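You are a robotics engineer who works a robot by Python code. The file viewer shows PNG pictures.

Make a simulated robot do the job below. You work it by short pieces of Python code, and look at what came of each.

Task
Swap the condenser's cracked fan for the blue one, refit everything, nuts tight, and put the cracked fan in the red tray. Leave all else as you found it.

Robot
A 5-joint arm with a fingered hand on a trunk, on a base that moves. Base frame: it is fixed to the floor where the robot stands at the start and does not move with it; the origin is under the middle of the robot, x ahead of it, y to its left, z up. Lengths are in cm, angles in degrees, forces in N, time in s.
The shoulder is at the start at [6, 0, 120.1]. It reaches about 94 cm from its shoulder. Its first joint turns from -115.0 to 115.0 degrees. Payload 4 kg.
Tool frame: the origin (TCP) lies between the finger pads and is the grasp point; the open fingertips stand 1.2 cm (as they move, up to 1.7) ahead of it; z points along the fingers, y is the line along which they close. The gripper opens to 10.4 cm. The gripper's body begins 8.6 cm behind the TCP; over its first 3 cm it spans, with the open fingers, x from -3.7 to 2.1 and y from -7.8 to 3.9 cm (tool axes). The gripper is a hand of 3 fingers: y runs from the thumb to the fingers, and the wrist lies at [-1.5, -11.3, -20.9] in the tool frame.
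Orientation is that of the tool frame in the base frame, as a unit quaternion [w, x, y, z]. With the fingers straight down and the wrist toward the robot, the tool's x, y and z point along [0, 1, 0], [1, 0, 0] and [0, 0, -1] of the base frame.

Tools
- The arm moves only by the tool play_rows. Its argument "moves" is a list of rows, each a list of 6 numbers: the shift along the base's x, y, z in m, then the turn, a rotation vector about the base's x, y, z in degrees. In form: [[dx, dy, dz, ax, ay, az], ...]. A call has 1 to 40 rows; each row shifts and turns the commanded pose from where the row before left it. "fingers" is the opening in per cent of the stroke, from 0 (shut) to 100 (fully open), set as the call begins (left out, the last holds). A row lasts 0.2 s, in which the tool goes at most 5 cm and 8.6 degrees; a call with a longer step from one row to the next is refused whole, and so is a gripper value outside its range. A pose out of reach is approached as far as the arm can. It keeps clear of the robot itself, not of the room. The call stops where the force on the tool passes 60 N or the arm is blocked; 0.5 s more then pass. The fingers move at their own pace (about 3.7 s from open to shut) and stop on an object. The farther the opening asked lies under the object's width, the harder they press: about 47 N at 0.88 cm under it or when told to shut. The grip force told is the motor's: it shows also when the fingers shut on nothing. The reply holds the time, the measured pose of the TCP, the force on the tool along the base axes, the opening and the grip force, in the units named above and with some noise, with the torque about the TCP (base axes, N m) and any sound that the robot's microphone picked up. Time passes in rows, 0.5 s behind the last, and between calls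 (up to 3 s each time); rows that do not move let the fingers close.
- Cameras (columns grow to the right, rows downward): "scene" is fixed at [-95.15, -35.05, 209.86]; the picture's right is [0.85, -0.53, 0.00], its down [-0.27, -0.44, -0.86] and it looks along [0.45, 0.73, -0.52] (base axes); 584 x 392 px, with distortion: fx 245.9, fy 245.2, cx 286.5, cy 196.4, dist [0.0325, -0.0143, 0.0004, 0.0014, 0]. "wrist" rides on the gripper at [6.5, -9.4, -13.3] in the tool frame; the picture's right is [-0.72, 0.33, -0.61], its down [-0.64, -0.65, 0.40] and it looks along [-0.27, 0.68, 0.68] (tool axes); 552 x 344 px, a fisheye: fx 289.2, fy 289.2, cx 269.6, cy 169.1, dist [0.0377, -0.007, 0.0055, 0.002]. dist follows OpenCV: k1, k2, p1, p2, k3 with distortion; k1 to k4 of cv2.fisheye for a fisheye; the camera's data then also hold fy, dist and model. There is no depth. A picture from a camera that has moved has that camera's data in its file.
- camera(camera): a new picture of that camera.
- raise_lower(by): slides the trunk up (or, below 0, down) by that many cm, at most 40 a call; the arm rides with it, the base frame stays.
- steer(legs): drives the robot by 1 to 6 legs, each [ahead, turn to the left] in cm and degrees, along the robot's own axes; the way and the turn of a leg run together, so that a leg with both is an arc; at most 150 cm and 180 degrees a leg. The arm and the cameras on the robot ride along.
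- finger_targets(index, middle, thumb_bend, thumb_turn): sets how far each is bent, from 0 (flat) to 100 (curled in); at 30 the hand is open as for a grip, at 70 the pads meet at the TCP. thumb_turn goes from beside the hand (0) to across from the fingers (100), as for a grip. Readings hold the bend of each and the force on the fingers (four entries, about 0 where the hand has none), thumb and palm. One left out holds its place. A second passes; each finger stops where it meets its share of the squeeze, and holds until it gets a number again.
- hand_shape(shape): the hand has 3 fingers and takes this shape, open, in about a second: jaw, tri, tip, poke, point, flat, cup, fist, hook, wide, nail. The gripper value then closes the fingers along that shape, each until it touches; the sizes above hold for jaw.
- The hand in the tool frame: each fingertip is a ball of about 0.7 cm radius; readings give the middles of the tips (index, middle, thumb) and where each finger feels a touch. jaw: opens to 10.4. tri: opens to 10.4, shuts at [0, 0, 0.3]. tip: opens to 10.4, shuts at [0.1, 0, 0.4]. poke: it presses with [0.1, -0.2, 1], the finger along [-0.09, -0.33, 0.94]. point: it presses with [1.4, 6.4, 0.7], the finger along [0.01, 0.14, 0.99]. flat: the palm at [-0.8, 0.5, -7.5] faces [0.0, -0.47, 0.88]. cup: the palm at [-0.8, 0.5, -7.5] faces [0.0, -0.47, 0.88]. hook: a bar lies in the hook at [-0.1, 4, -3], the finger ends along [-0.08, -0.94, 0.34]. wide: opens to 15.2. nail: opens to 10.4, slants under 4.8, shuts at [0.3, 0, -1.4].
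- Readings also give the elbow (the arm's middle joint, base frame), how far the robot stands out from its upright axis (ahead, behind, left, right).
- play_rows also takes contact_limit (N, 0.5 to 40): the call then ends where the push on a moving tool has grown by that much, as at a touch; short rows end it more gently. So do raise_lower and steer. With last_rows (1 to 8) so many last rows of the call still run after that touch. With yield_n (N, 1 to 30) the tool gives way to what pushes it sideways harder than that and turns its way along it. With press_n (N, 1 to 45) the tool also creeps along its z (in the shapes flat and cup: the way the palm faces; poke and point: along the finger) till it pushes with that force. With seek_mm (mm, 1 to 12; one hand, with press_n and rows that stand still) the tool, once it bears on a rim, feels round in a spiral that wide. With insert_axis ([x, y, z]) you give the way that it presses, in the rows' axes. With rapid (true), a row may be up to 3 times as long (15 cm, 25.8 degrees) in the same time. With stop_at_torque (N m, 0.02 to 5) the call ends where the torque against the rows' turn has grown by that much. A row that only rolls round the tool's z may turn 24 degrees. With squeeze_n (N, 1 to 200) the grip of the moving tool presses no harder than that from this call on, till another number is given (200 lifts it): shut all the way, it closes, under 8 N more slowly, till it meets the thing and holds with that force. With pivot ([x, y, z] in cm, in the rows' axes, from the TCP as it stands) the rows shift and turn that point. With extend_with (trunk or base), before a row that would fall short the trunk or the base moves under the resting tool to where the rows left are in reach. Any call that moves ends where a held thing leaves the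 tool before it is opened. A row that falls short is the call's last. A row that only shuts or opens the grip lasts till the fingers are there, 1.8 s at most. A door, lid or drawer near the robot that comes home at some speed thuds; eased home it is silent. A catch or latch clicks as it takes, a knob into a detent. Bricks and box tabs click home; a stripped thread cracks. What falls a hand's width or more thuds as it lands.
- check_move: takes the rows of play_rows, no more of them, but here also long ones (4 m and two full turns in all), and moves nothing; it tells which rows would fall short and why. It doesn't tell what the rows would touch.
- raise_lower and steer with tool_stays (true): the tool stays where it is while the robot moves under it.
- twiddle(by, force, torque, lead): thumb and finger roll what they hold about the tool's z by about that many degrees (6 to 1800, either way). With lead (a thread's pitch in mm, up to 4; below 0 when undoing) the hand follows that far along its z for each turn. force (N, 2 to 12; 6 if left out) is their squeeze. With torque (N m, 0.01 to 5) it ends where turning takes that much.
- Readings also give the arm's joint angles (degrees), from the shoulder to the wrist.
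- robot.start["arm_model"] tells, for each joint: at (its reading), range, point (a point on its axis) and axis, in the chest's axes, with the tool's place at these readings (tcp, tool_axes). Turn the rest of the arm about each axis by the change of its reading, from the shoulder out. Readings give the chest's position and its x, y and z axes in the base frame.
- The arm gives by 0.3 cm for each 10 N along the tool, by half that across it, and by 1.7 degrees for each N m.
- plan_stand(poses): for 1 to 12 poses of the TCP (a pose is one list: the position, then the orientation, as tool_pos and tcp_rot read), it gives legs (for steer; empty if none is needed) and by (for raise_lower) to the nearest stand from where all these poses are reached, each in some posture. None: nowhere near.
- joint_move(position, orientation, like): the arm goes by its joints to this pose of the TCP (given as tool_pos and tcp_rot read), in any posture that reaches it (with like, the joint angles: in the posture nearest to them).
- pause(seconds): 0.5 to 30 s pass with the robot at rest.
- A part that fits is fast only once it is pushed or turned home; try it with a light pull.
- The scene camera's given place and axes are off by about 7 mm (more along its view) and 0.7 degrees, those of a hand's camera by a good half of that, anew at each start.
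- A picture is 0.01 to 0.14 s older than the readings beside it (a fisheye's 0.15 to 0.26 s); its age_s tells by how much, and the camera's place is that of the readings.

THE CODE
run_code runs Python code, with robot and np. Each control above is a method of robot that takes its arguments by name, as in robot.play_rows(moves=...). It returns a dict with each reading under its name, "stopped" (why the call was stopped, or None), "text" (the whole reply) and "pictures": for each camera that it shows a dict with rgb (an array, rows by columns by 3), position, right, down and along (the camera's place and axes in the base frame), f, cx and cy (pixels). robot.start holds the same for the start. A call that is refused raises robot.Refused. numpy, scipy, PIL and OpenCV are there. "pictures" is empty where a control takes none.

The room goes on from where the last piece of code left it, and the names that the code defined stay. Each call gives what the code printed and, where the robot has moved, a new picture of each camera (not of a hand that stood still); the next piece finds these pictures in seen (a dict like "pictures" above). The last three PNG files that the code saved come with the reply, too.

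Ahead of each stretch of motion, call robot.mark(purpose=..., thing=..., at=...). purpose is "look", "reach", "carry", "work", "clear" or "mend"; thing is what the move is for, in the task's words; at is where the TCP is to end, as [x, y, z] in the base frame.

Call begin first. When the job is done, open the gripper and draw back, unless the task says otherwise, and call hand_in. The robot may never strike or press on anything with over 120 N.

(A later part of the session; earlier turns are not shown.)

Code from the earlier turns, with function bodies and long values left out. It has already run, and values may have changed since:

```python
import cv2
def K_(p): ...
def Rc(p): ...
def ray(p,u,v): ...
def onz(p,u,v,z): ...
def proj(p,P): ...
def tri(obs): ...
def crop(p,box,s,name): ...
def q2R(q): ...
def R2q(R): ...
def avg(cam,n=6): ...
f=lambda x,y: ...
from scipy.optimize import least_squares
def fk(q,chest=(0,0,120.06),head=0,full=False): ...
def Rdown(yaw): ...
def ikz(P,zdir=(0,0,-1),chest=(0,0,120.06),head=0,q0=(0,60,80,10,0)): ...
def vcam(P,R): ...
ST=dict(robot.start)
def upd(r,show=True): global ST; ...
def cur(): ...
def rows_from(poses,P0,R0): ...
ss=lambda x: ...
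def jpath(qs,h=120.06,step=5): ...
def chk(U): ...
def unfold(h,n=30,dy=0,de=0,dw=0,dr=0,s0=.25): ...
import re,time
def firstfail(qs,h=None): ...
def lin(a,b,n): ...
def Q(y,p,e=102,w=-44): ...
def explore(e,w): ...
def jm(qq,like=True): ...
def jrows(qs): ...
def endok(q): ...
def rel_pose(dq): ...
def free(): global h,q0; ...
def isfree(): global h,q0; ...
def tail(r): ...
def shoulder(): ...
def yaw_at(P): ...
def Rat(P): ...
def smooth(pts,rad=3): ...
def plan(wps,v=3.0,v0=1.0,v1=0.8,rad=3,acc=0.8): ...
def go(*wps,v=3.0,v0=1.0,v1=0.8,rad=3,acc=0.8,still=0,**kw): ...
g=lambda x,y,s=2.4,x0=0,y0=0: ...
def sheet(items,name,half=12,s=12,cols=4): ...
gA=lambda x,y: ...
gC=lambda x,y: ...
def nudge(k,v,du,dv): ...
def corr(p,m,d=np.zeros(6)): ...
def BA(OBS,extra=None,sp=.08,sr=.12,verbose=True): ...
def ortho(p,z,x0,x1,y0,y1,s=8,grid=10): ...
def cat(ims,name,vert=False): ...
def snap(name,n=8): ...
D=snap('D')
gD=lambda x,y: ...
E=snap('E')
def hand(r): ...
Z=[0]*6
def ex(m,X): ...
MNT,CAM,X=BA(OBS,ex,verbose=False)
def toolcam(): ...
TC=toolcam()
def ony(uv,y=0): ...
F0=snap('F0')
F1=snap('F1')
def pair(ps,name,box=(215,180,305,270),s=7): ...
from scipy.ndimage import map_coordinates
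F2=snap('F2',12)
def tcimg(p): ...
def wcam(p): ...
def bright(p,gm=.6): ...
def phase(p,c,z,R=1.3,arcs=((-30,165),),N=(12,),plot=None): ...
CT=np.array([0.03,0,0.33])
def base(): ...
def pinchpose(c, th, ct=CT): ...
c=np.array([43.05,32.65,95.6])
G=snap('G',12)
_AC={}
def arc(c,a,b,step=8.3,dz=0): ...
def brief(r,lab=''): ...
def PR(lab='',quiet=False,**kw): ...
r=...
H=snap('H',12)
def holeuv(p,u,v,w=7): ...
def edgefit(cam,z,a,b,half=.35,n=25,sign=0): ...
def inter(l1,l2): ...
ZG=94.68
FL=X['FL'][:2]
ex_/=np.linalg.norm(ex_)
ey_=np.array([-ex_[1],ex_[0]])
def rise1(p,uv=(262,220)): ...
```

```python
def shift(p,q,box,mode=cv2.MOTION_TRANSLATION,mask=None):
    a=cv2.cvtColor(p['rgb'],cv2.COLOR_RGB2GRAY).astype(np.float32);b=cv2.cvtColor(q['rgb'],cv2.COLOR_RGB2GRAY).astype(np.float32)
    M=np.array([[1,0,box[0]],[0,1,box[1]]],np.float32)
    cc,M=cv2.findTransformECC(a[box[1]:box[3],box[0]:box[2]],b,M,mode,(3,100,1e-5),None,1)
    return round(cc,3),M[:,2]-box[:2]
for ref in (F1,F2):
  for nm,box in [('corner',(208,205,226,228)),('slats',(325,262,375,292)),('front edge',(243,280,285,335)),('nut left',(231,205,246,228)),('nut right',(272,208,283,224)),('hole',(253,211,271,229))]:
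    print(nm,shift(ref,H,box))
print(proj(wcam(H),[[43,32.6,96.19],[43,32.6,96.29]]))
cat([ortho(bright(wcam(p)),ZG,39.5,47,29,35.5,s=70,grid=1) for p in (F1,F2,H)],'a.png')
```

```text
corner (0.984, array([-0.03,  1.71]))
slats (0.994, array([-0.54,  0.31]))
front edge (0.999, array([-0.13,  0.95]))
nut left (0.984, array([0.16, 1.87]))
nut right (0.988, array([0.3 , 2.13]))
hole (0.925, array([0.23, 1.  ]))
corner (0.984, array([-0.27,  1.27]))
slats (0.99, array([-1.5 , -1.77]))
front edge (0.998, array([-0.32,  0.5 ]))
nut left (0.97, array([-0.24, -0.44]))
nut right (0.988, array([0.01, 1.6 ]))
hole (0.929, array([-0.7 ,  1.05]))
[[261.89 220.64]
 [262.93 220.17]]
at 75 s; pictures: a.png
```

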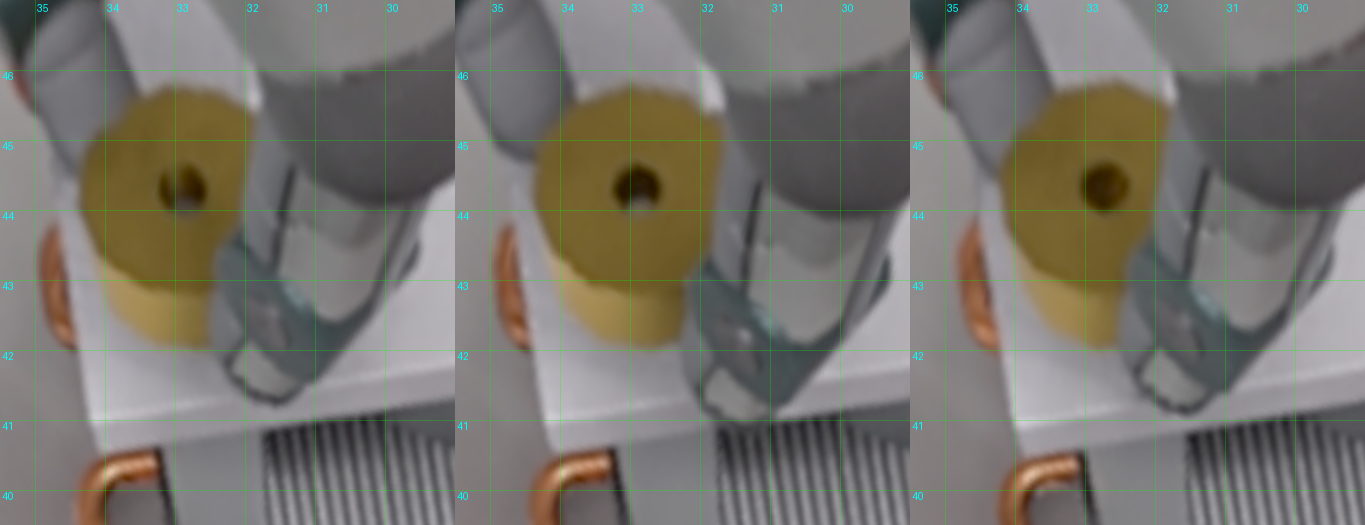

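```python
def cmd_tips():
    A_=[]
    for k in range(5):
        o=(k-2)*.02
        A_.append(np.array(robot.check_move(moves=[[o/100,o/100,o/100,0,0,0]])['fingertips at the last pose, as now bent (base frame)'])-o)
    return np.mean(A_,0)
def cmd_pos():
    t=cmd_tips(); P,R=cur(); return (t-R.apply(np.array(ST['fingertips']))).mean(0)
print(cmd_pos(),cur()[0])
IT=np.array([0.0,2.45,.43])
def tcp_for(pt,off):
    P=np.array(pt,float)
    for _ in range(4): P=np.array(pt)-Rat(P).apply(off)
    return P
def mrows(Ps):
    U=[(np.array(P,float),Rat(P)) for P in Ps]; return rows_from(U[1:],*U[0])
def circ(c,a0,turns,r=.85,n=12):
    m=int(round(abs(turns)*n))
    return mrows([tcp_for([c[0]+r*np.cos(a),c[1]+r*np.sin(a),0],IT) for a in np.radians(a0+np.linspace(0,360*turns,m+1))])
N1=np.array([43.03,32.63]); a0=yaw_at(N1)
P0=cmd_pos(); Pc=tcp_for([N1[0]+.85*np.cos(np.radians(a0)),N1[1]+.85*np.sin(np.radians(a0)),97.15],IT)
up=np.array([0,0,1.])
PR('to top',moves=[Z]+mrows([P0,P0+up*.9,P0+up*1.6+(Pc-P0)*[.25,.25,0],Pc+up*.25-(Pc-P0)*[.2,.2,0],Pc]),fingers=33)
r=PR('press',moves=[Z]*5,press_n=4); hand(r); tail(r)
I0=snap('I0'); pair([I0],'a.png',(215,150,325,260))
```

```text
[43.08 32.72 96.19] [43.   32.65 96.07]
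to top t 77.4 mid [41.86 31.7  97.08] F [-0.3, 0.3, 0.4] T [0.01, -0.02, -0.02] gap 3.41 tips [0.02 2.46 0.4 ] [ 0.02 -2.49  0.37]  
press t 78.6 mid [41.75 31.65 96.94] F [0.07, -0.07, 3.03] T [0.04, -0.06, -0.02] gap 3.43 tips [0.02 2.46 0.4 ] [ 0.02 -2.49  0.37]  
   tips [0.02, 2.46, 0.4] [0.02, -2.49, 0.37] ff [3.8, 0.1, 0.1, 0.0, 0.0, 0.0] Ftool [-0.1   0.04 -3.03]
   ['mean force: [0.07, -0.07, 3.03]', 'touch: [[0.28, 2.59, 1.14], -, -]', 'joint angles: [-39.6, 51.9, 0.0, 122.5, 0.0, -32.0, 0.0]', 'stops so far: 1']
at 79 s; pictures: scene, wrist, a.png
```

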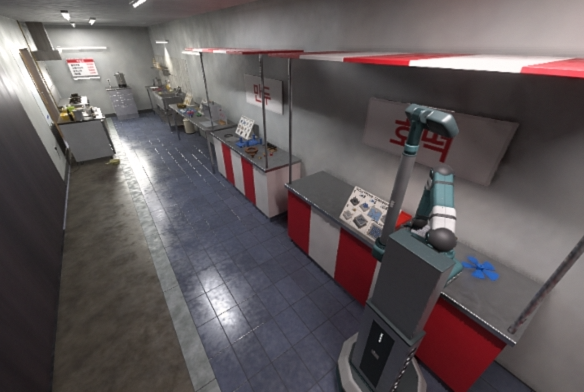

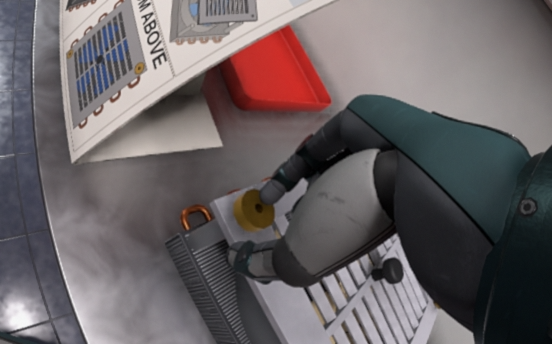

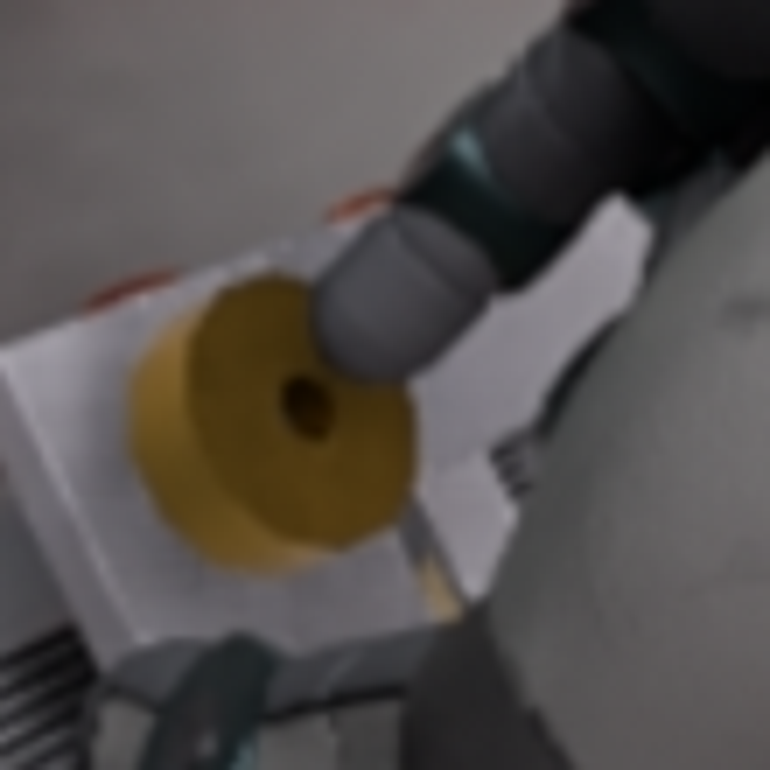

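```python
u=holeuv(I0,258.5,208); print(u,onz(TC,*u,1.08))
r=PR('spin',moves=circ(N1,a0,2)+[Z]*3,press_n=4); hand(r)
I1=snap('I1'); pair([I0,I1],'a.png',(200,165,295,250))
u=holeuv(I1,258.5,208); print(u,onz(TC,*u,1.08))
for nm,box in [('corner',(208,192,228,215)),('nut left',(231,198,246,221))]: print(nm,shift(I0,I1,box))
```

```text
(np.float64(259.45324226763967), np.float64(206.02765730906071)) [-0.02  1.63  1.08]
spin t 84.5 mid [41.66 31.18 97.01] F [-2.36, -6.92, 5.29] T [-0.02, -0.04, -0.07] gap 3.38 tips [0.04 2.19 0.3 ] [ 0.02 -2.49  0.37]  
   tips [0.04, 2.19, 0.3] [0.02, -2.49, 0.37] ff [10.1, 0.1, 0.0, 0.1, 0.0, 0.1] Ftool [-3.86 -6.2  -5.3 ]
(np.float64(257.0066637325931), np.float64(201.43233010585237)) [0.27 1.79 1.08]
corner (0.988, array([-1.03, -6.57]))
nut left (0.972, array([-1.26, -6.62]))
at 85 s; pictures: scene, wrist, a.png
```

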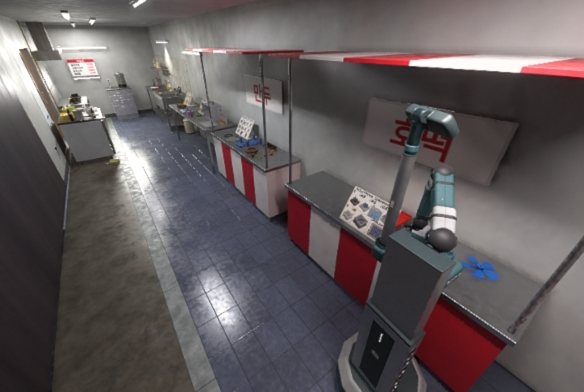

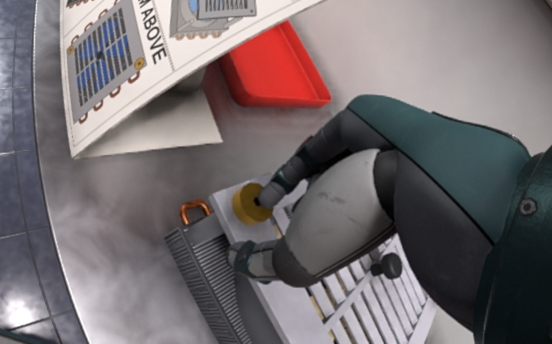

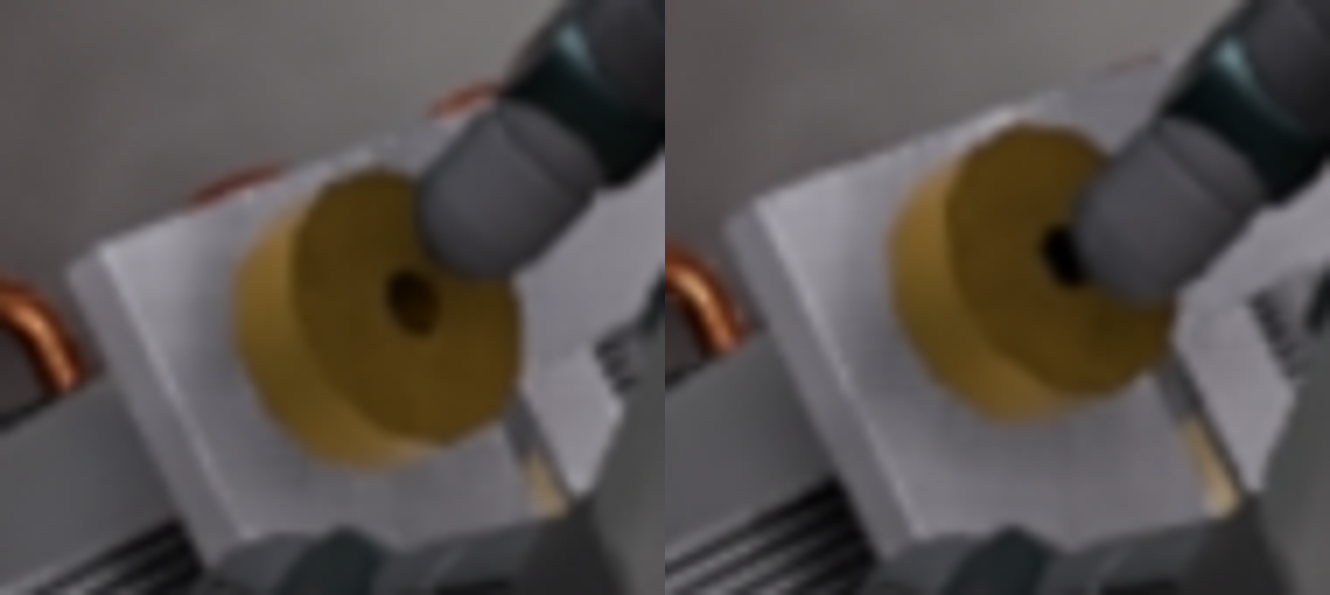

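```python
P0=cmd_pos(); print(P0)
Pn=tcp_for([43.03,32.63,95.68],CT)
r=PR('regrip',moves=mrows([P0,P0+up*.55,np.r_[(P0[:2]+Pn[:2])/2,P0[2]+.6],np.r_[Pn[:2],P0[2]+.4],Pn+up*.7,Pn]),fingers=33)
J0=snap('J0')
r=PR('pinch',moves=[Z]*3,fingers=0,squeeze_n=10)
r=PR('pull',moves=[[0,0,.001,0,0,0]]*2+[Z]*3)
J1=snap('J1'); pair([J0,J1],'a.png',(200,175,295,260))
```

```text
[41.81 31.55 97.3 ]
regrip t 86.0 mid [43.07 32.66 95.67] F [-0.2, -0.4, 0.1] T [0.0, -0.05, 0.02] gap 3.55 tips [-0.09  2.58  0.41] [ 0.02 -2.49  0.37]  
pinch t 87.9 mid [43.05 32.68 95.66] F [0.53, 0.58, 0.07] T [0.05, 0.01, -0.01] gap 2.33 tips [-0.01  1.87  0.4 ] [-0.04 -1.87  0.34]  
pull t 89.1 mid [43.04 32.75 95.74] F [0.28, 2.71, -2.06] T [0.0, -0.02, -0.03] gap 2.27 tips [-0.01  1.87  0.4 ] [ 0.18 -1.79  0.26]
at 89 s; pictures: scene, wrist, a.png
```

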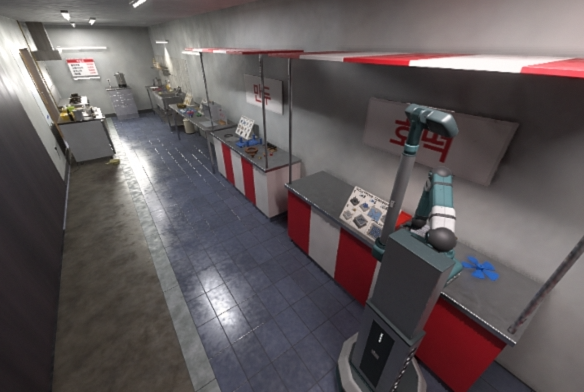

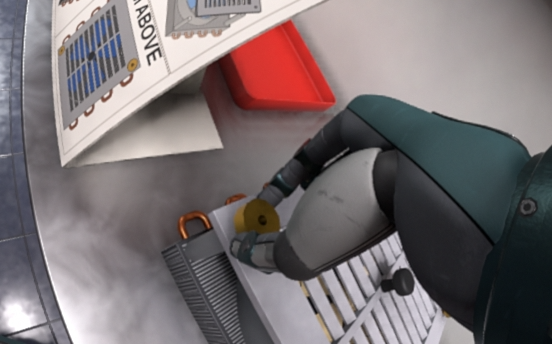

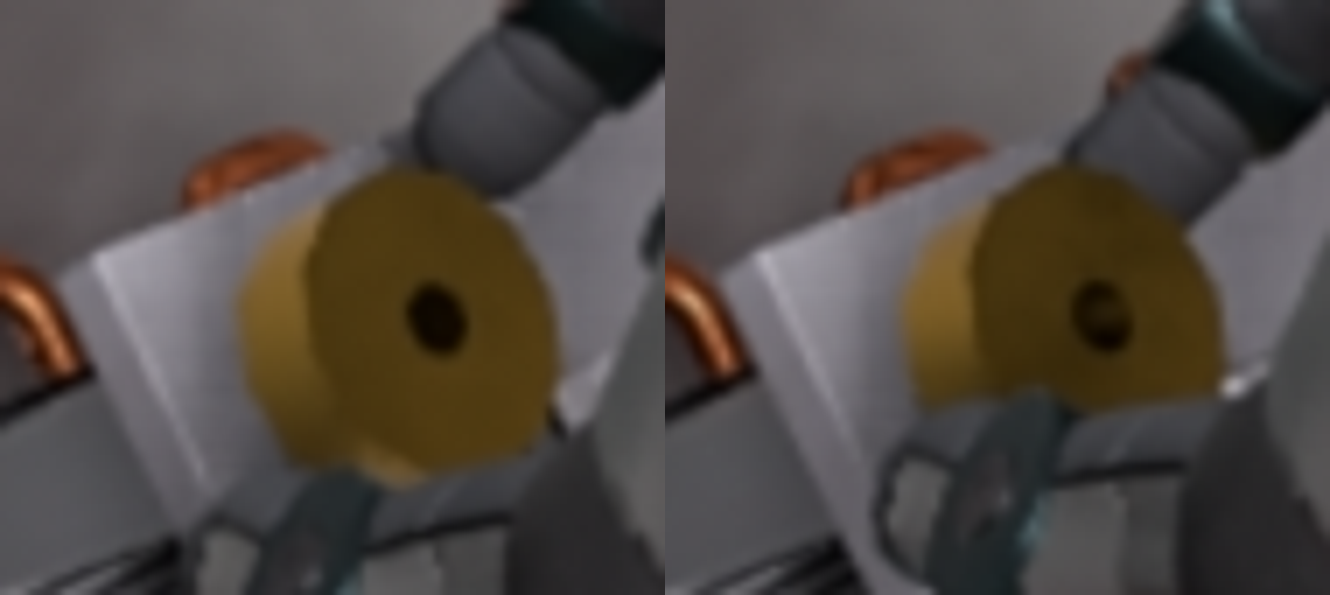

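```python
t0=time.time()
LOG=[]
def fz(r): return r.get('mean force',r['ft_force'])[2]
r=PR('turn',moves=arc(c,0,35)+[Z]*2); LOG.append(snap('s',3))
def unstrokes(c,n,pull=.22,rise=.02,lim=-1.0,op=33):
    for k in range(n):
        r=PR('back',True,moves=[Z]+arc(c,35,-35,dz=-pull+rise),fingers=op)
        if r['stopped']: return False
        r=PR('turn %d'%len(LOG),moves=[Z]+arc(c,-35,35,dz=pull)+[Z]*2,fingers=0); LOG.append(snap('s',3))
        if r['stopped'] or np.linalg.norm(r['ft_force'])>12 or fz(r)>lim: return False
    return True
if fz(r)<-.7: unstrokes(c,6)
pair([LOG[0],LOG[-1]],'a.png',(200,175,295,260)); print(time.time()-t0)
```

```text
turn t 91.1 mid [43.05 32.57 95.83] F [-0.47, -0.22, -0.08] T [0.02, 0.01, -0.05] gap 2.35 tips [0.   1.81 0.44] [ 0.02 -2.    0.28]  
9.934491157531738
at 91 s; pictures: scene, wrist, a.png
```

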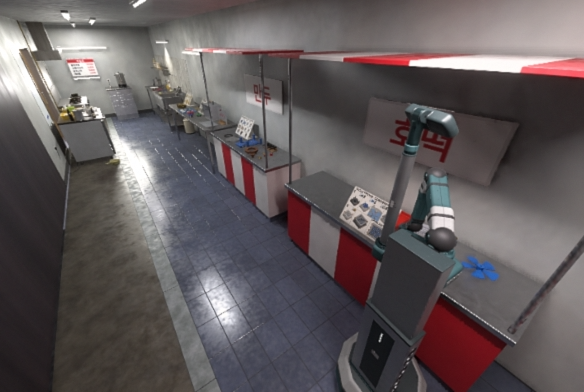

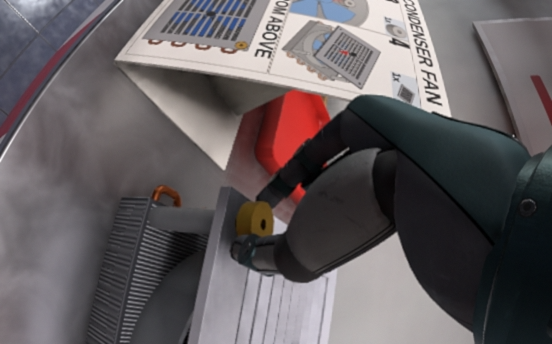

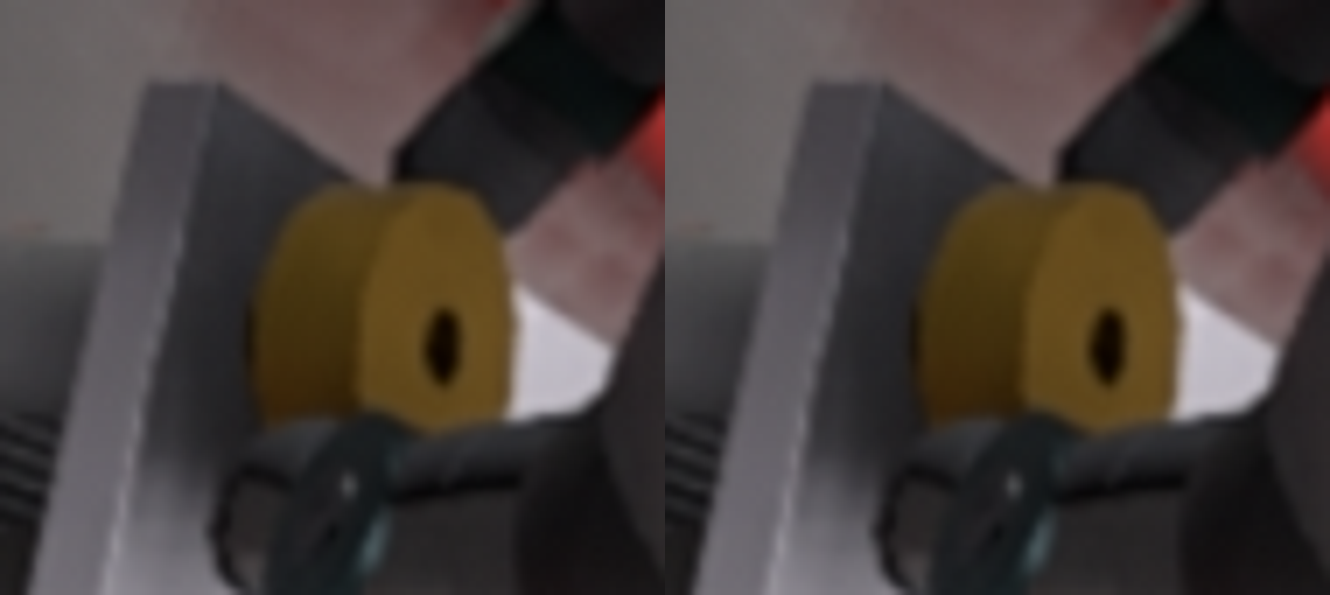

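```python
def rise_s(ref,p,nb=(248,204,276,232),gb=(214,182,240,205)):
    try:
        a=shift(ref,p,nb);b=shift(ref,p,gb); return a[0],b[0],a[1],round(float((a[1]-b[1])[0]),2)
    except cv2.error: return 0,0,np.zeros(2),99
print(proj(wcam(LOG[0]),[[43,32.6,96.3],[43,32.6,96.4]]))
def unstrokes(c,n,rise=.02,op=33,first=0,**kw):
    for k in range(n):
        r=PR('back',True,moves=[Z]+arc(c,35,-35,dz=first if k==0 else 0),fingers=op)
        if r['stopped']: return False
        r=PR('turn %d'%len(LOG),moves=[Z]+arc(c,-35,35,dz=rise),fingers=0); LOG.append(snap('s',1))
        m=rise_s(LOG[-2],LOG[-1],**kw); print('    step',m,'total',rise_s(LOG[0],LOG[-1],**kw))
        if r['stopped'] or np.linalg.norm(r['ft_force'])>12 or m[0]<.93 or abs(m[3])>1.5: return False
    return True
t0=time.time()
unstrokes(c,6,first=-.12)
pair([LOG[0],LOG[-1]],'a.png',(200,175,295,260)); print(time.time()-t0)
```

```text
[[262.78 222.61]
 [264.27 222.68]]
turn 1 t 99.0 mid [43.03 32.59 95.63] F [1.6, 1.5, -0.9] T [0.04, 0.02, -0.01] gap 2.27 tips [-0.07  1.75  0.49] [ 0.07 -1.77  0.3 ]  
    step (0.989, 0.992, array([ 1.98, -0.55]), 0.54) total (0.989, 0.992, array([ 1.98, -0.55]), 0.54)
turn 2 t 106.7 mid [42.93 32.55 95.75] F [-0.9, -2.8, 0.6] T [-0.04, 0.0, -0.05] gap 2.23 tips [0.12 1.8  0.42] [ 0.06 -1.8   0.33]  
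    step (0.975, 0.988, array([-0.9 , -0.45]), 0.3) total (0.982, 0.989, array([ 1.16, -1.02]), 0.86)
turn 3 t 113.9 mid [43.05 32.58 95.73] F [1.0, -2.1, -0.1] T [0.04, 0.03, 0.0] gap 2.24 tips [0.   1.74 0.42] [ 0.1  -1.94  0.35]  
    step (0.978, 0.985, array([-1.52,  0.77]), 0.39) total (0.975, 0.989, array([-0.33, -0.41]), 1.3)
turn 4 t 121.0 mid [43.03 32.63 95.78] F [0.1, -2.8, 0.6] T [0.04, 0.04, -0.05] gap 2.22 tips [0.09 1.81 0.41] [ 0.13 -1.79  0.29]  
    step (0.985, 0.987, array([ 1.01, -1.31]), 0.24) total (0.985, 0.981, array([ 0.7 , -1.57]), 1.55)
turn 5 t 128.2 mid [43.1  32.58 95.87] F [-1.5, -0.5, 1.3] T [0.05, 0.01, 0.0] gap 2.39 tips [-0.01  1.74  0.42] [ 0.03 -1.85  0.22]  
    step (0.965, 0.982, array([-0.13,  1.66]), -0.23) total (0.989, 0.993, array([ 0.59, -0.29]), 1.26)
turn 6 t 135.4 mid [42.97 32.54 95.91] F [0.3, -0.8, -0.7] T [0.01, 0.02, -0.04] gap 2.38 tips [-0.03  1.78  0.44] [ 0.12 -1.93  0.31]  
    step (0.974, 0.983, array([-0.24, -0.25]), 1.06) total (0.985, 0.984, array([ 0.39, -0.63]), 2.34)
114.34908175468445
at 135 s; pictures: scene, wrist, a.png
```

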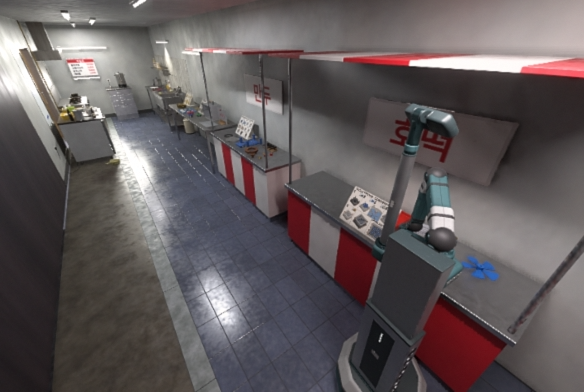

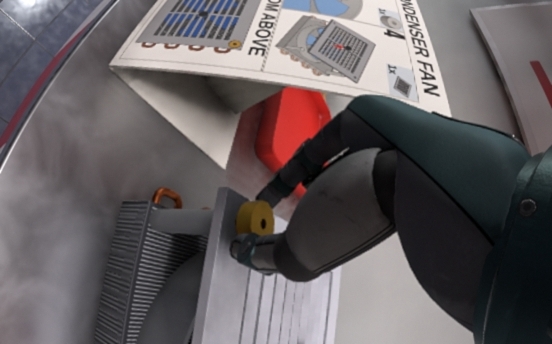

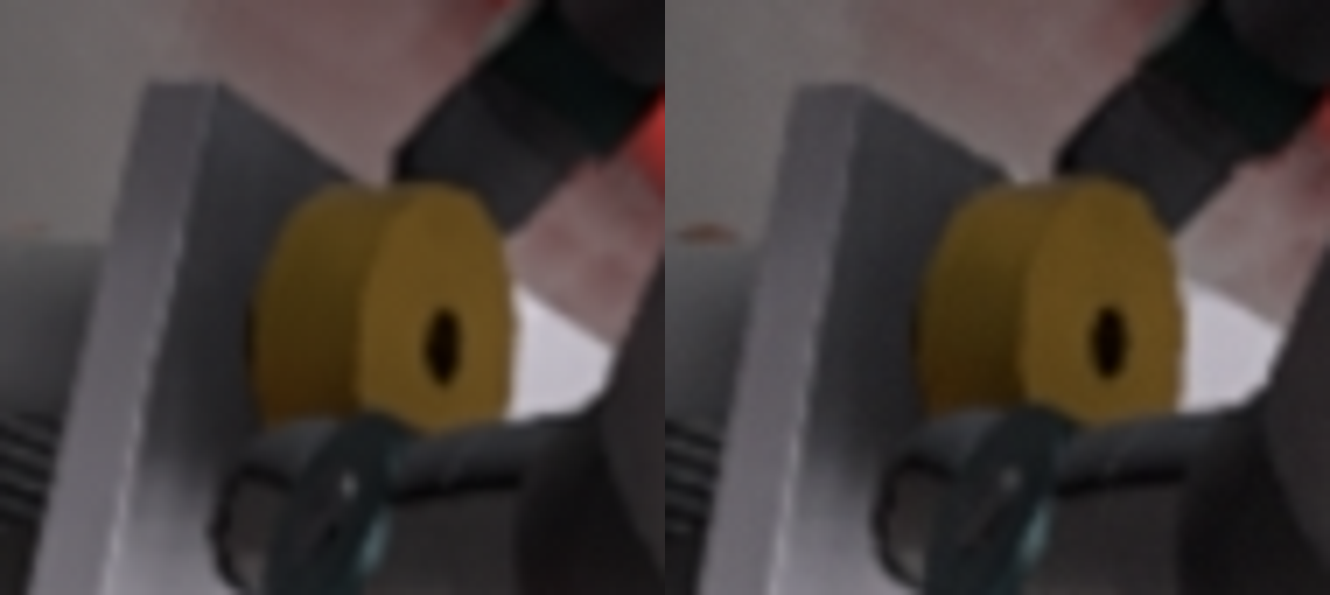

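```python
def unstrokes(c,n,rise=.023,op=33,first=0,**kw):
    steps=[]
    for k in range(n):
        r=PR('back',True,moves=[Z]+arc(c,35,-35,dz=first if k==0 else 0),fingers=op)
        if r['stopped']: return False
        r=PR('turn',True,moves=[Z]+arc(c,-35,35,dz=rise),fingers=0); LOG.append(snap('s',1))
        m=rise_s(LOG[-2],LOG[-1],**kw); steps.append(m[3])
        print(len(LOG)-1,r['t'],r['tool_pos'],'F',r['ft_force'],'Tz',r['wrist_torque'][2],'gap',r['finger_gap'],'step',m,'sum',round(sum(steps),2),[l for l in r['text'].split('\n') if 'sound' in l or 'heard' in l])
        if r['stopped'] or np.linalg.norm(r['ft_force'])>12 or m[0]<.93 or abs(m[3])>1.6: return False
        if len(steps)>=4 and sum(steps[-4:])<.3: return False
    return True
unstrokes(c,14)
pair([LOG[-2],LOG[-1]],'a.png',(200,175,295,260))
```

```text
7 142.4 [42.95, 32.77, 96.29] F [0.6, -0.8, -0.5] Tz -0.03 gap 2.27 step (0.97, 0.989, array([0.16, 0.8 ]), -0.52) sum -0.52 []
8 149.4 [42.77, 32.72, 96.09] F [0.1, -0.1, -0.9] Tz -0.05 gap 2.24 step (0.988, 0.996, array([ 0.19, -0.57]), 0.31) sum -0.21 []
9 156.3 [42.8, 32.7, 96.17] F [0.8, -2.5, 0.2] Tz -0.03 gap 2.17 step (0.987, 0.985, array([-0.18, -0.87]), 0.86) sum 0.65 []
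10 163.3 [42.77, 32.75, 96.26] F [-0.1, -1.5, 0.2] Tz -0.06 gap 2.03 step (0.981, 0.987, array([0.1 , 1.04]), -0.49) sum 0.16 []
at 163 s; pictures: scene, wrist, a.png
```

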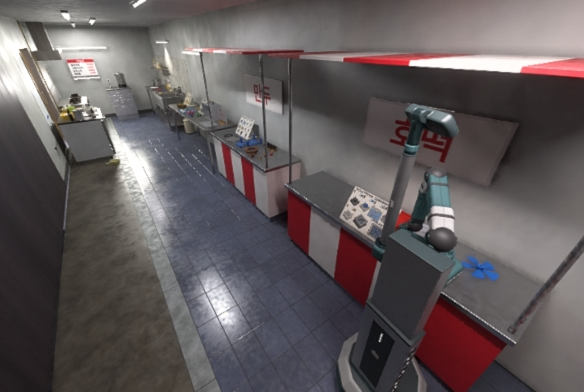

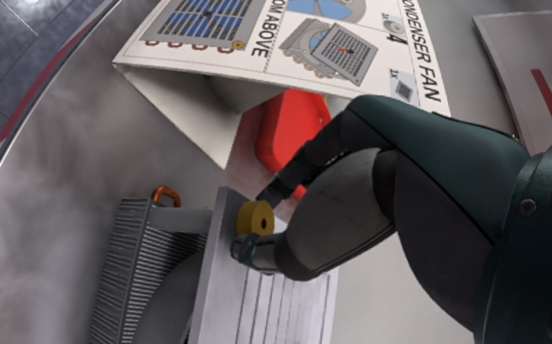

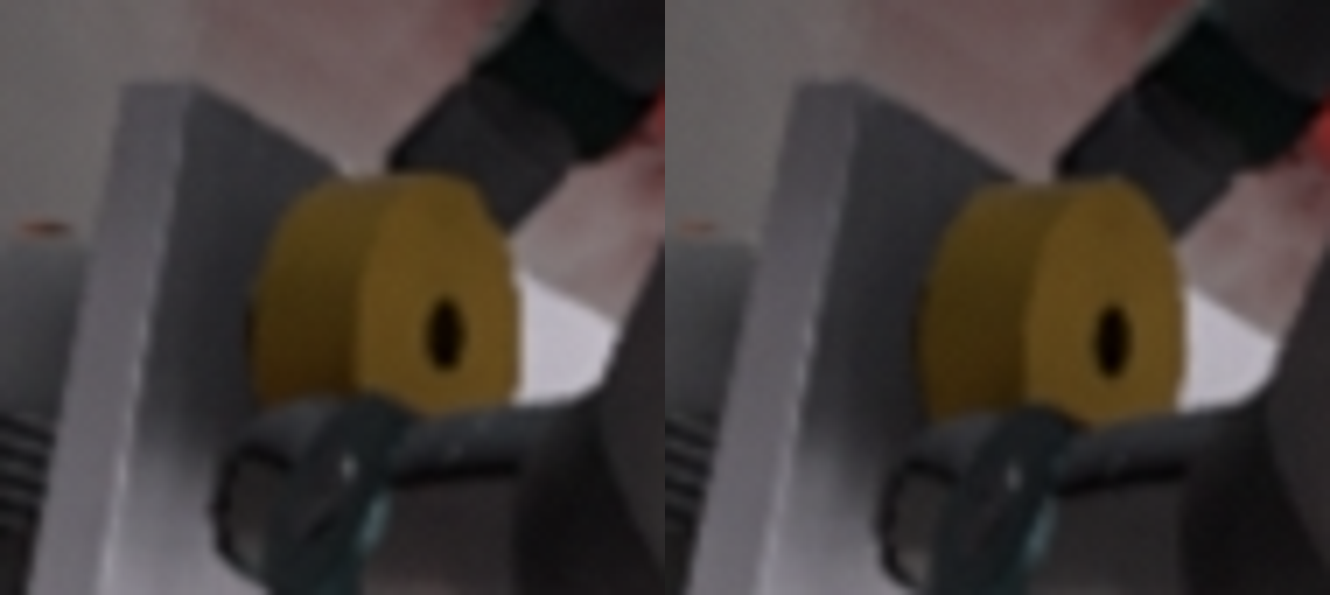

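```python
def gray(p): return p['rgb'].astype(float)@[.3,.59,.11]
def prof(p,u0,v0,slope=-.16,du=np.arange(-56,-26,.1)):
    vv=np.arange(-14,8); I=gray(p)
    return np.mean([map_coordinates(I,[np.full_like(du,v0+v),u0+du+slope*v],order=1) for v in vv],0)
def rise2(p,ref):
    cc,s=shift(ref,p,(248,204,276,232))
    a=np.gradient(prof(ref,263,224)); b=np.gradient(prof(p,263+s[0],224+s[1],du=np.arange(-76,-20,.1)))
    k=np.argmax(np.correlate(b,a,'valid')); return round(cc,3),round((200-k)*.1,1)
print([rise2(p,LOG[0])[1] for p in LOG])
r=PR('pull',moves=[[0,0,.0025,0,0,0]]+[Z]*3); p=snap('s',2); print(rise2(p,LOG[0]))
```

```text
[np.float64(0.0), np.float64(0.4), np.float64(0.4), np.float64(0.9), np.float64(0.9), np.float64(1.0), np.float64(1.3), np.float64(1.6), np.float64(1.9), np.float64(2.0), np.float64(2.2)]
pull t 164.6 mid [43.05 32.58 96.03] F [0.15, -1.49, -3.63] T [0.02, 0.01, -0.04] gap 2.06 tips [0.06 1.72 0.37] [ 0.03 -1.86  0.31]  
(0.975, np.float64(2.2))
at 165 s; pictures: scene, wrist
```

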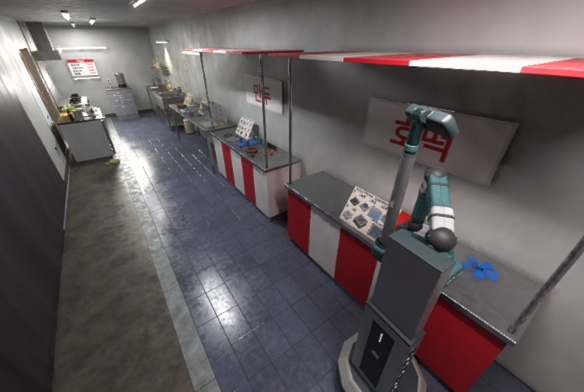

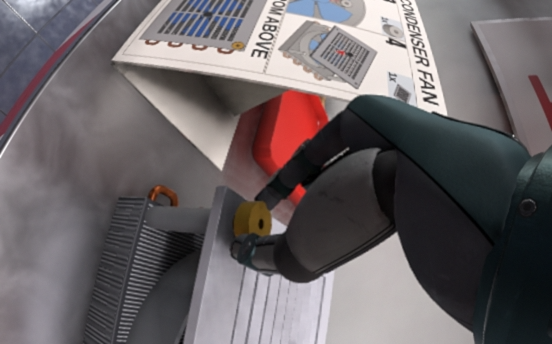

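```python
def rimloop(c,loops=1,sgn=1,r=1.57,d=2.47,ph=70,n=6,dz=0):
    # sgn +1: ccw from above (undo). Starts and ends with the open pinch centred on c.
    y=np.radians(yaw_at(c)); ey=np.array([np.cos(y),np.sin(y),0]); exx=np.array([-np.sin(y),np.cos(y),0])
    pts=[(0,0)]; xs=(r+.15)*np.sin(np.radians(ph))
    pts.append((-sgn*xs*.85,-.35))
    for k in range(int(round(2*loops))):
        s=1 if k%2==0 else -1
        pts.append((-s*sgn*xs,-s*1.25))
        for a in np.radians(np.linspace(-ph,ph,n+1)): pts.append((s*sgn*r*np.sin(a),s*(r*np.cos(a)-d)))
        pts.append((s*sgn*xs,-s*.6))
    pts.append((pts[-1][0]*.45,0)); pts.append((0,0))
    return mrows([np.array(c)+exx*a+ey*b+up*dz*i/(len(pts)-1) for i,(a,b) in enumerate(pts)])
PR('upright',moves=[Z]+arc(c,35,0,dz=-.25),fingers=33)
print(cmd_pos(),tcp_for([43.03,32.63,95.9],CT))
K0=snap('s',3)
rows=rimloop(c,1,dz=.09); print(len(rows))
PR('roll',moves=rows)
K1=snap('s',3)
def rise0(p,ref):
    cc,s=shift(ref,p,(236,202,278,234)); I=gray(p);J=gray(ref)
    def pr(I,u0,v0,du): return np.gradient(np.mean([map_coordinates(I,[np.full_like(du,v0+v),u0+du+.5*v],order=1) for v in np.arange(0,18)],0))
    a=pr(J,262,220,np.arange(-56,-40,.1)); b=pr(I,262+s[0],220+s[1],np.arange(-76,-37,.1))
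    k=np.argmax(np.correlate(b,a,'valid')); return round(cc,3),s,round(float(200-k)*.1/12.7,3)
print(rise0(K0,F2),rise0(K1,F2)); pair([K0,K1],'a.png',(200,175,295,260))
```

```text
upright t 167.0 mid [42.89 32.65 95.94] F [-0.4, 0.0, -0.3] T [0.01, -0.01, -0.01] gap 3.51 tips [0.09 2.39 0.39] [ 0.   -2.61  0.33]  
[43.05 32.63 96.27] [43.05 32.61 96.23]
21
roll t 171.8 mid [42.92 32.62 95.86] F [-0.2, -0.2, 0.4] T [-0.01, -0.04, 0.01] gap 3.48 tips [0.09 2.39 0.39] [ 0.   -2.47  0.3 ]  
(0.957, array([0.11, 1.26]), 0.126) (0.981, array([-0.12, -0.81]), 0.22)
at 172 s; pictures: scene, wrist, a.png
```

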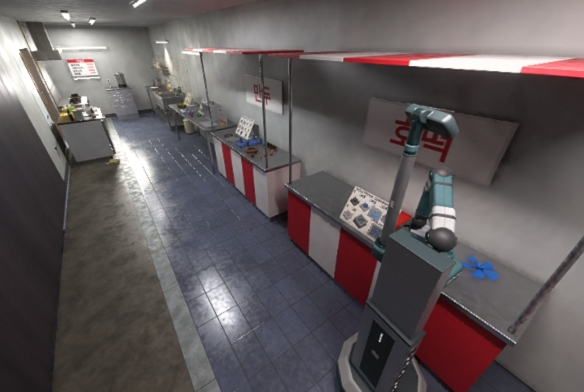

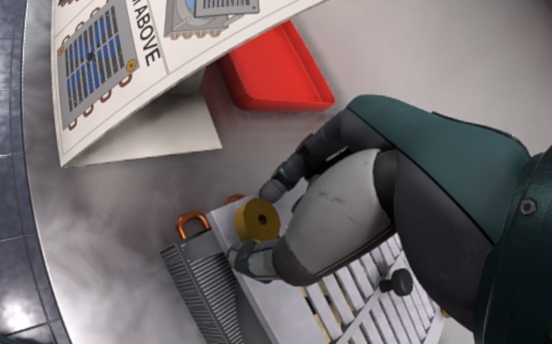

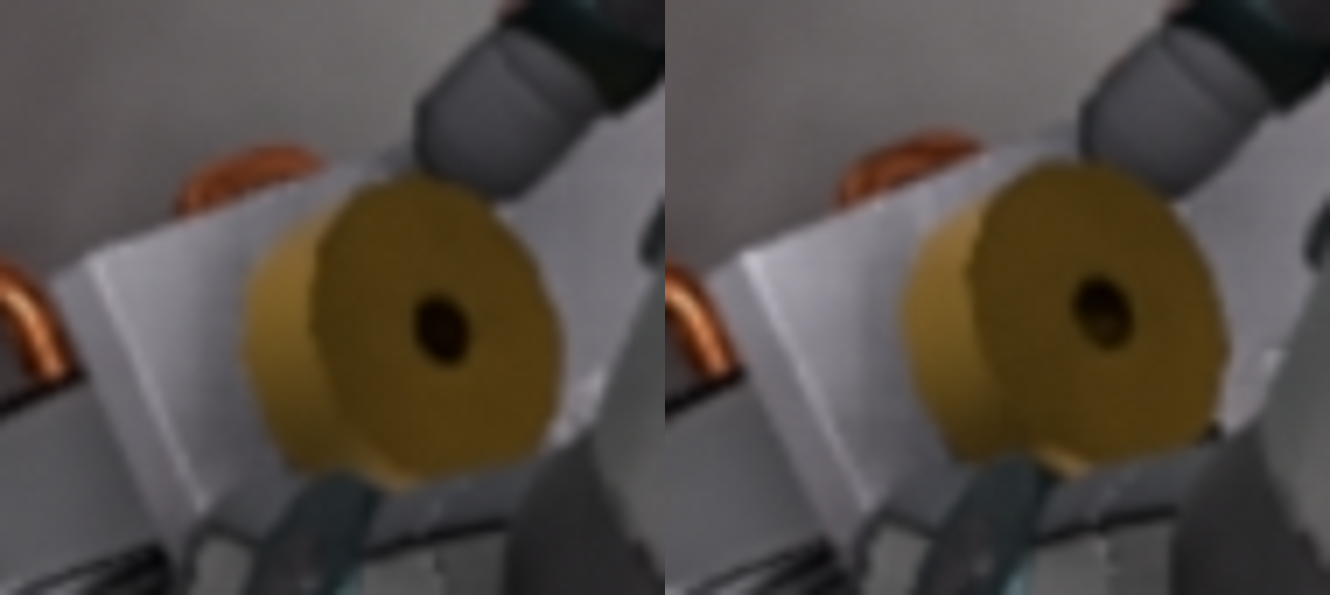

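```python
KS=[K0,K1]
for k in range(2):
    PR('roll',moves=rimloop(c,1,dz=.09)); KS.append(snap('s',3)); m=rise0(KS[-1],F2); print(m,holeuv(KS[-1],262,220))
    if m[0]<.93 or np.abs(m[1]).max()>3: break
pair(KS[-2:],'a.png',(200,175,295,260))
```

```text
roll t 176.4 mid [43.02 32.62 95.91] F [0.4, -0.1, 0.2] T [-0.01, 0.0, 0.02] gap 3.42 tips [0.09 2.39 0.39] [ 0.   -2.47  0.3 ]  
(0.913, array([-3.17, -4.74]), 0.22) (np.float64(259.18364767645346), np.float64(215.14446820921646))
at 176 s; pictures: scene, wrist, a.png
```

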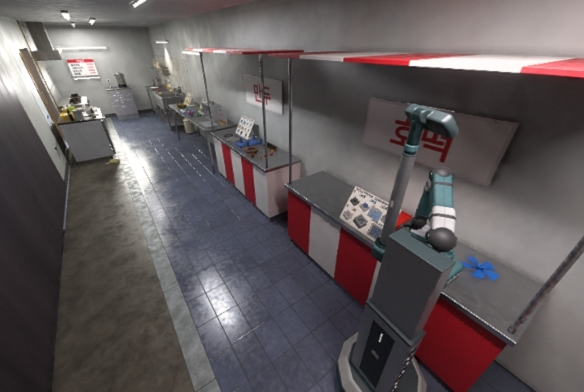

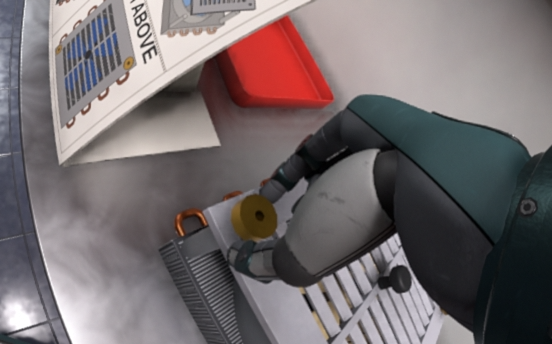

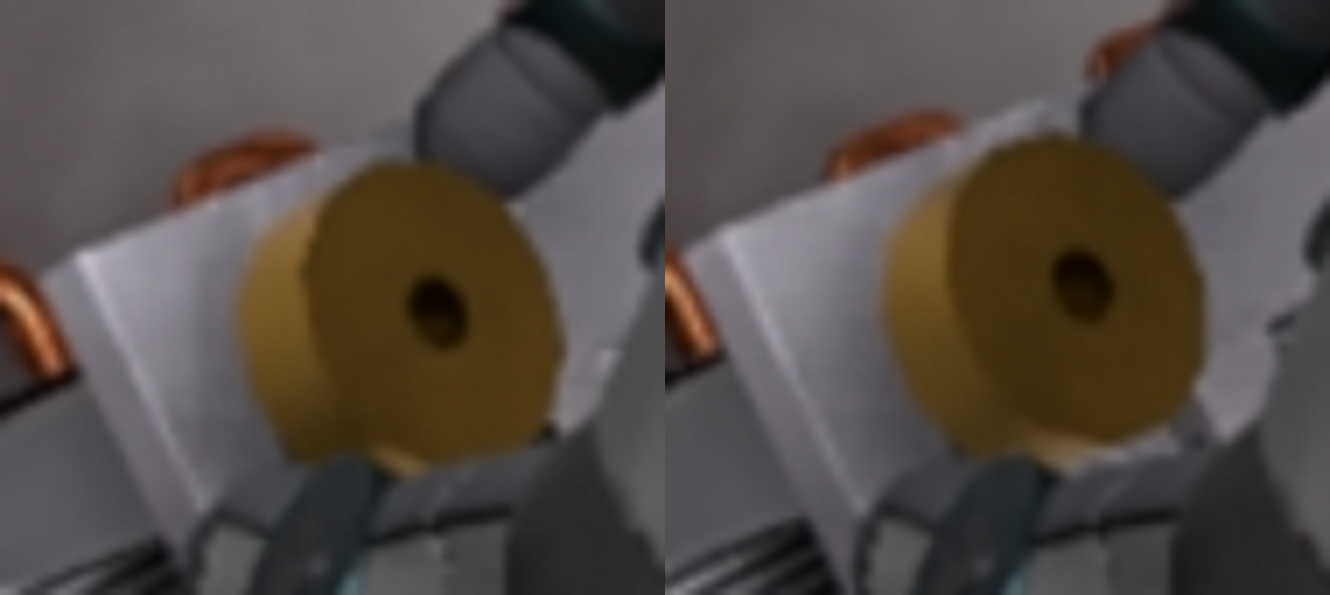

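```python
print(onz(TC,*holeuv(KS[-1],260,216),-.15))
R=cur()[1]; dxy=R.apply([.15,.05,0])
r=PR('pinch',moves=[[dxy[0]/100,dxy[1]/100,0,0,0,.17]]+[Z]*3,fingers=0,squeeze_n=10)
r=PR('pull',moves=[[0,0,.0025,0,0,0]]+[Z]*3)
KS.append(snap('s',3)); print(rise0(KS[-1],F1)); pair(KS[-2:],'a.png',(200,175,295,260))
```

```text
[ 0.28  0.13 -0.15]
pinch t 177.8 mid [43.11 32.79 95.89] F [0.6, 0.52, 0.18] T [0.0, -0.02, 0.0] gap 2.02 tips [-0.05  1.69  0.39] [-0.01 -1.89  0.29]  
pull t 178.8 mid [43.05 32.67 95.95] F [0.63, 0.4, -4.87] T [0.02, -0.04, 0.01] gap 2.01 tips [-0.05  1.69  0.39] [-0.01 -1.89  0.29]  
(0.969, array([1.1 , 1.73]), 0.236)
at 179 s; pictures: scene, wrist, a.png
```

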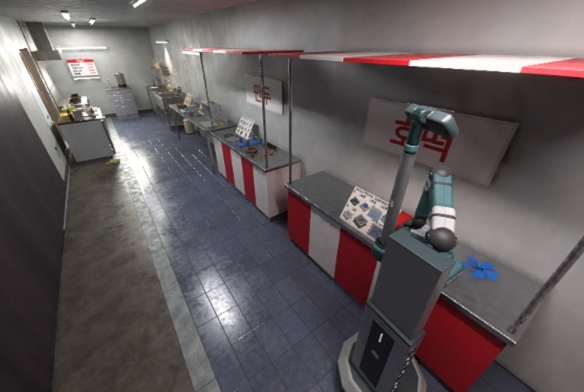

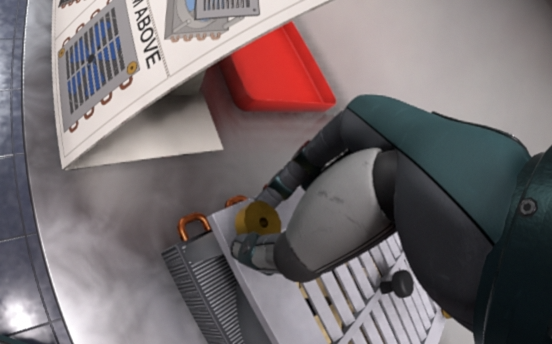

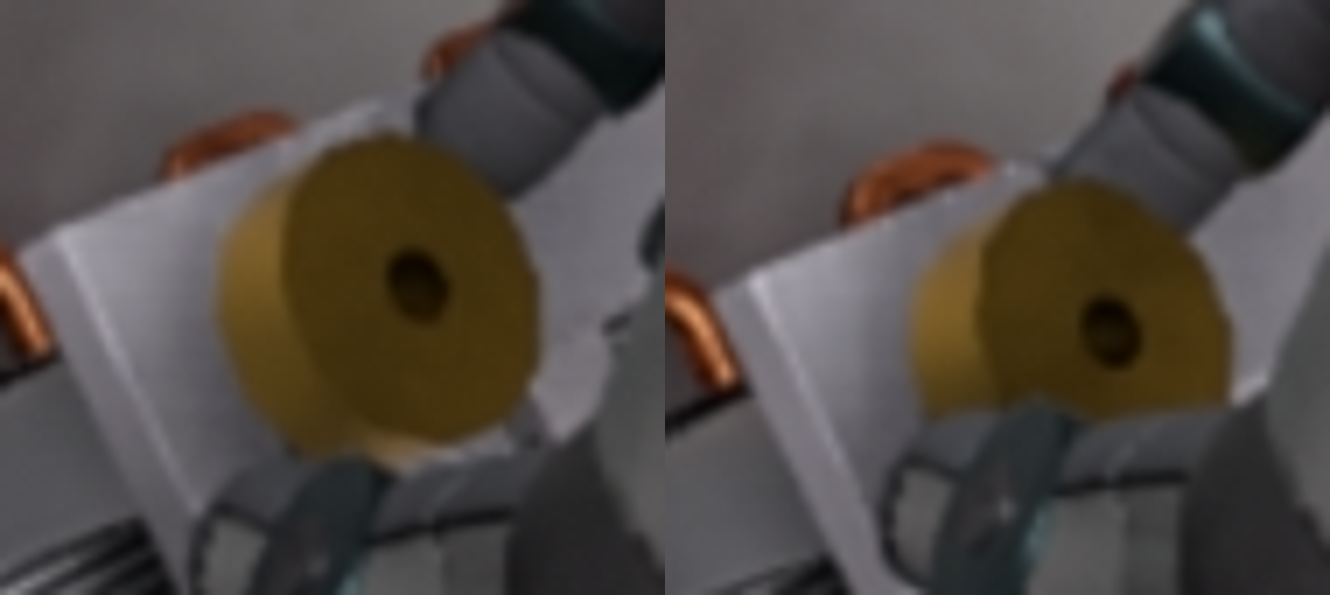

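```python
r=PR('turn',moves=arc(c,0,35,dz=-.24)); LOG.append(snap('s',2)); print(rise2(LOG[-1],LOG[0])); pair([LOG[0],LOG[-1]],'a.png',(200,175,295,260))
```

```text
turn t 180.5 mid [43.01 32.74 95.86] F [0.7, -0.6, 1.4] T [0.01, 0.01, -0.02] gap 2.01 tips [-0.01  1.68  0.39] [ 0.06 -2.04  0.23]  
(0.982, np.float64(3.7))
at 180 s; pictures: scene, wrist, a.png
```

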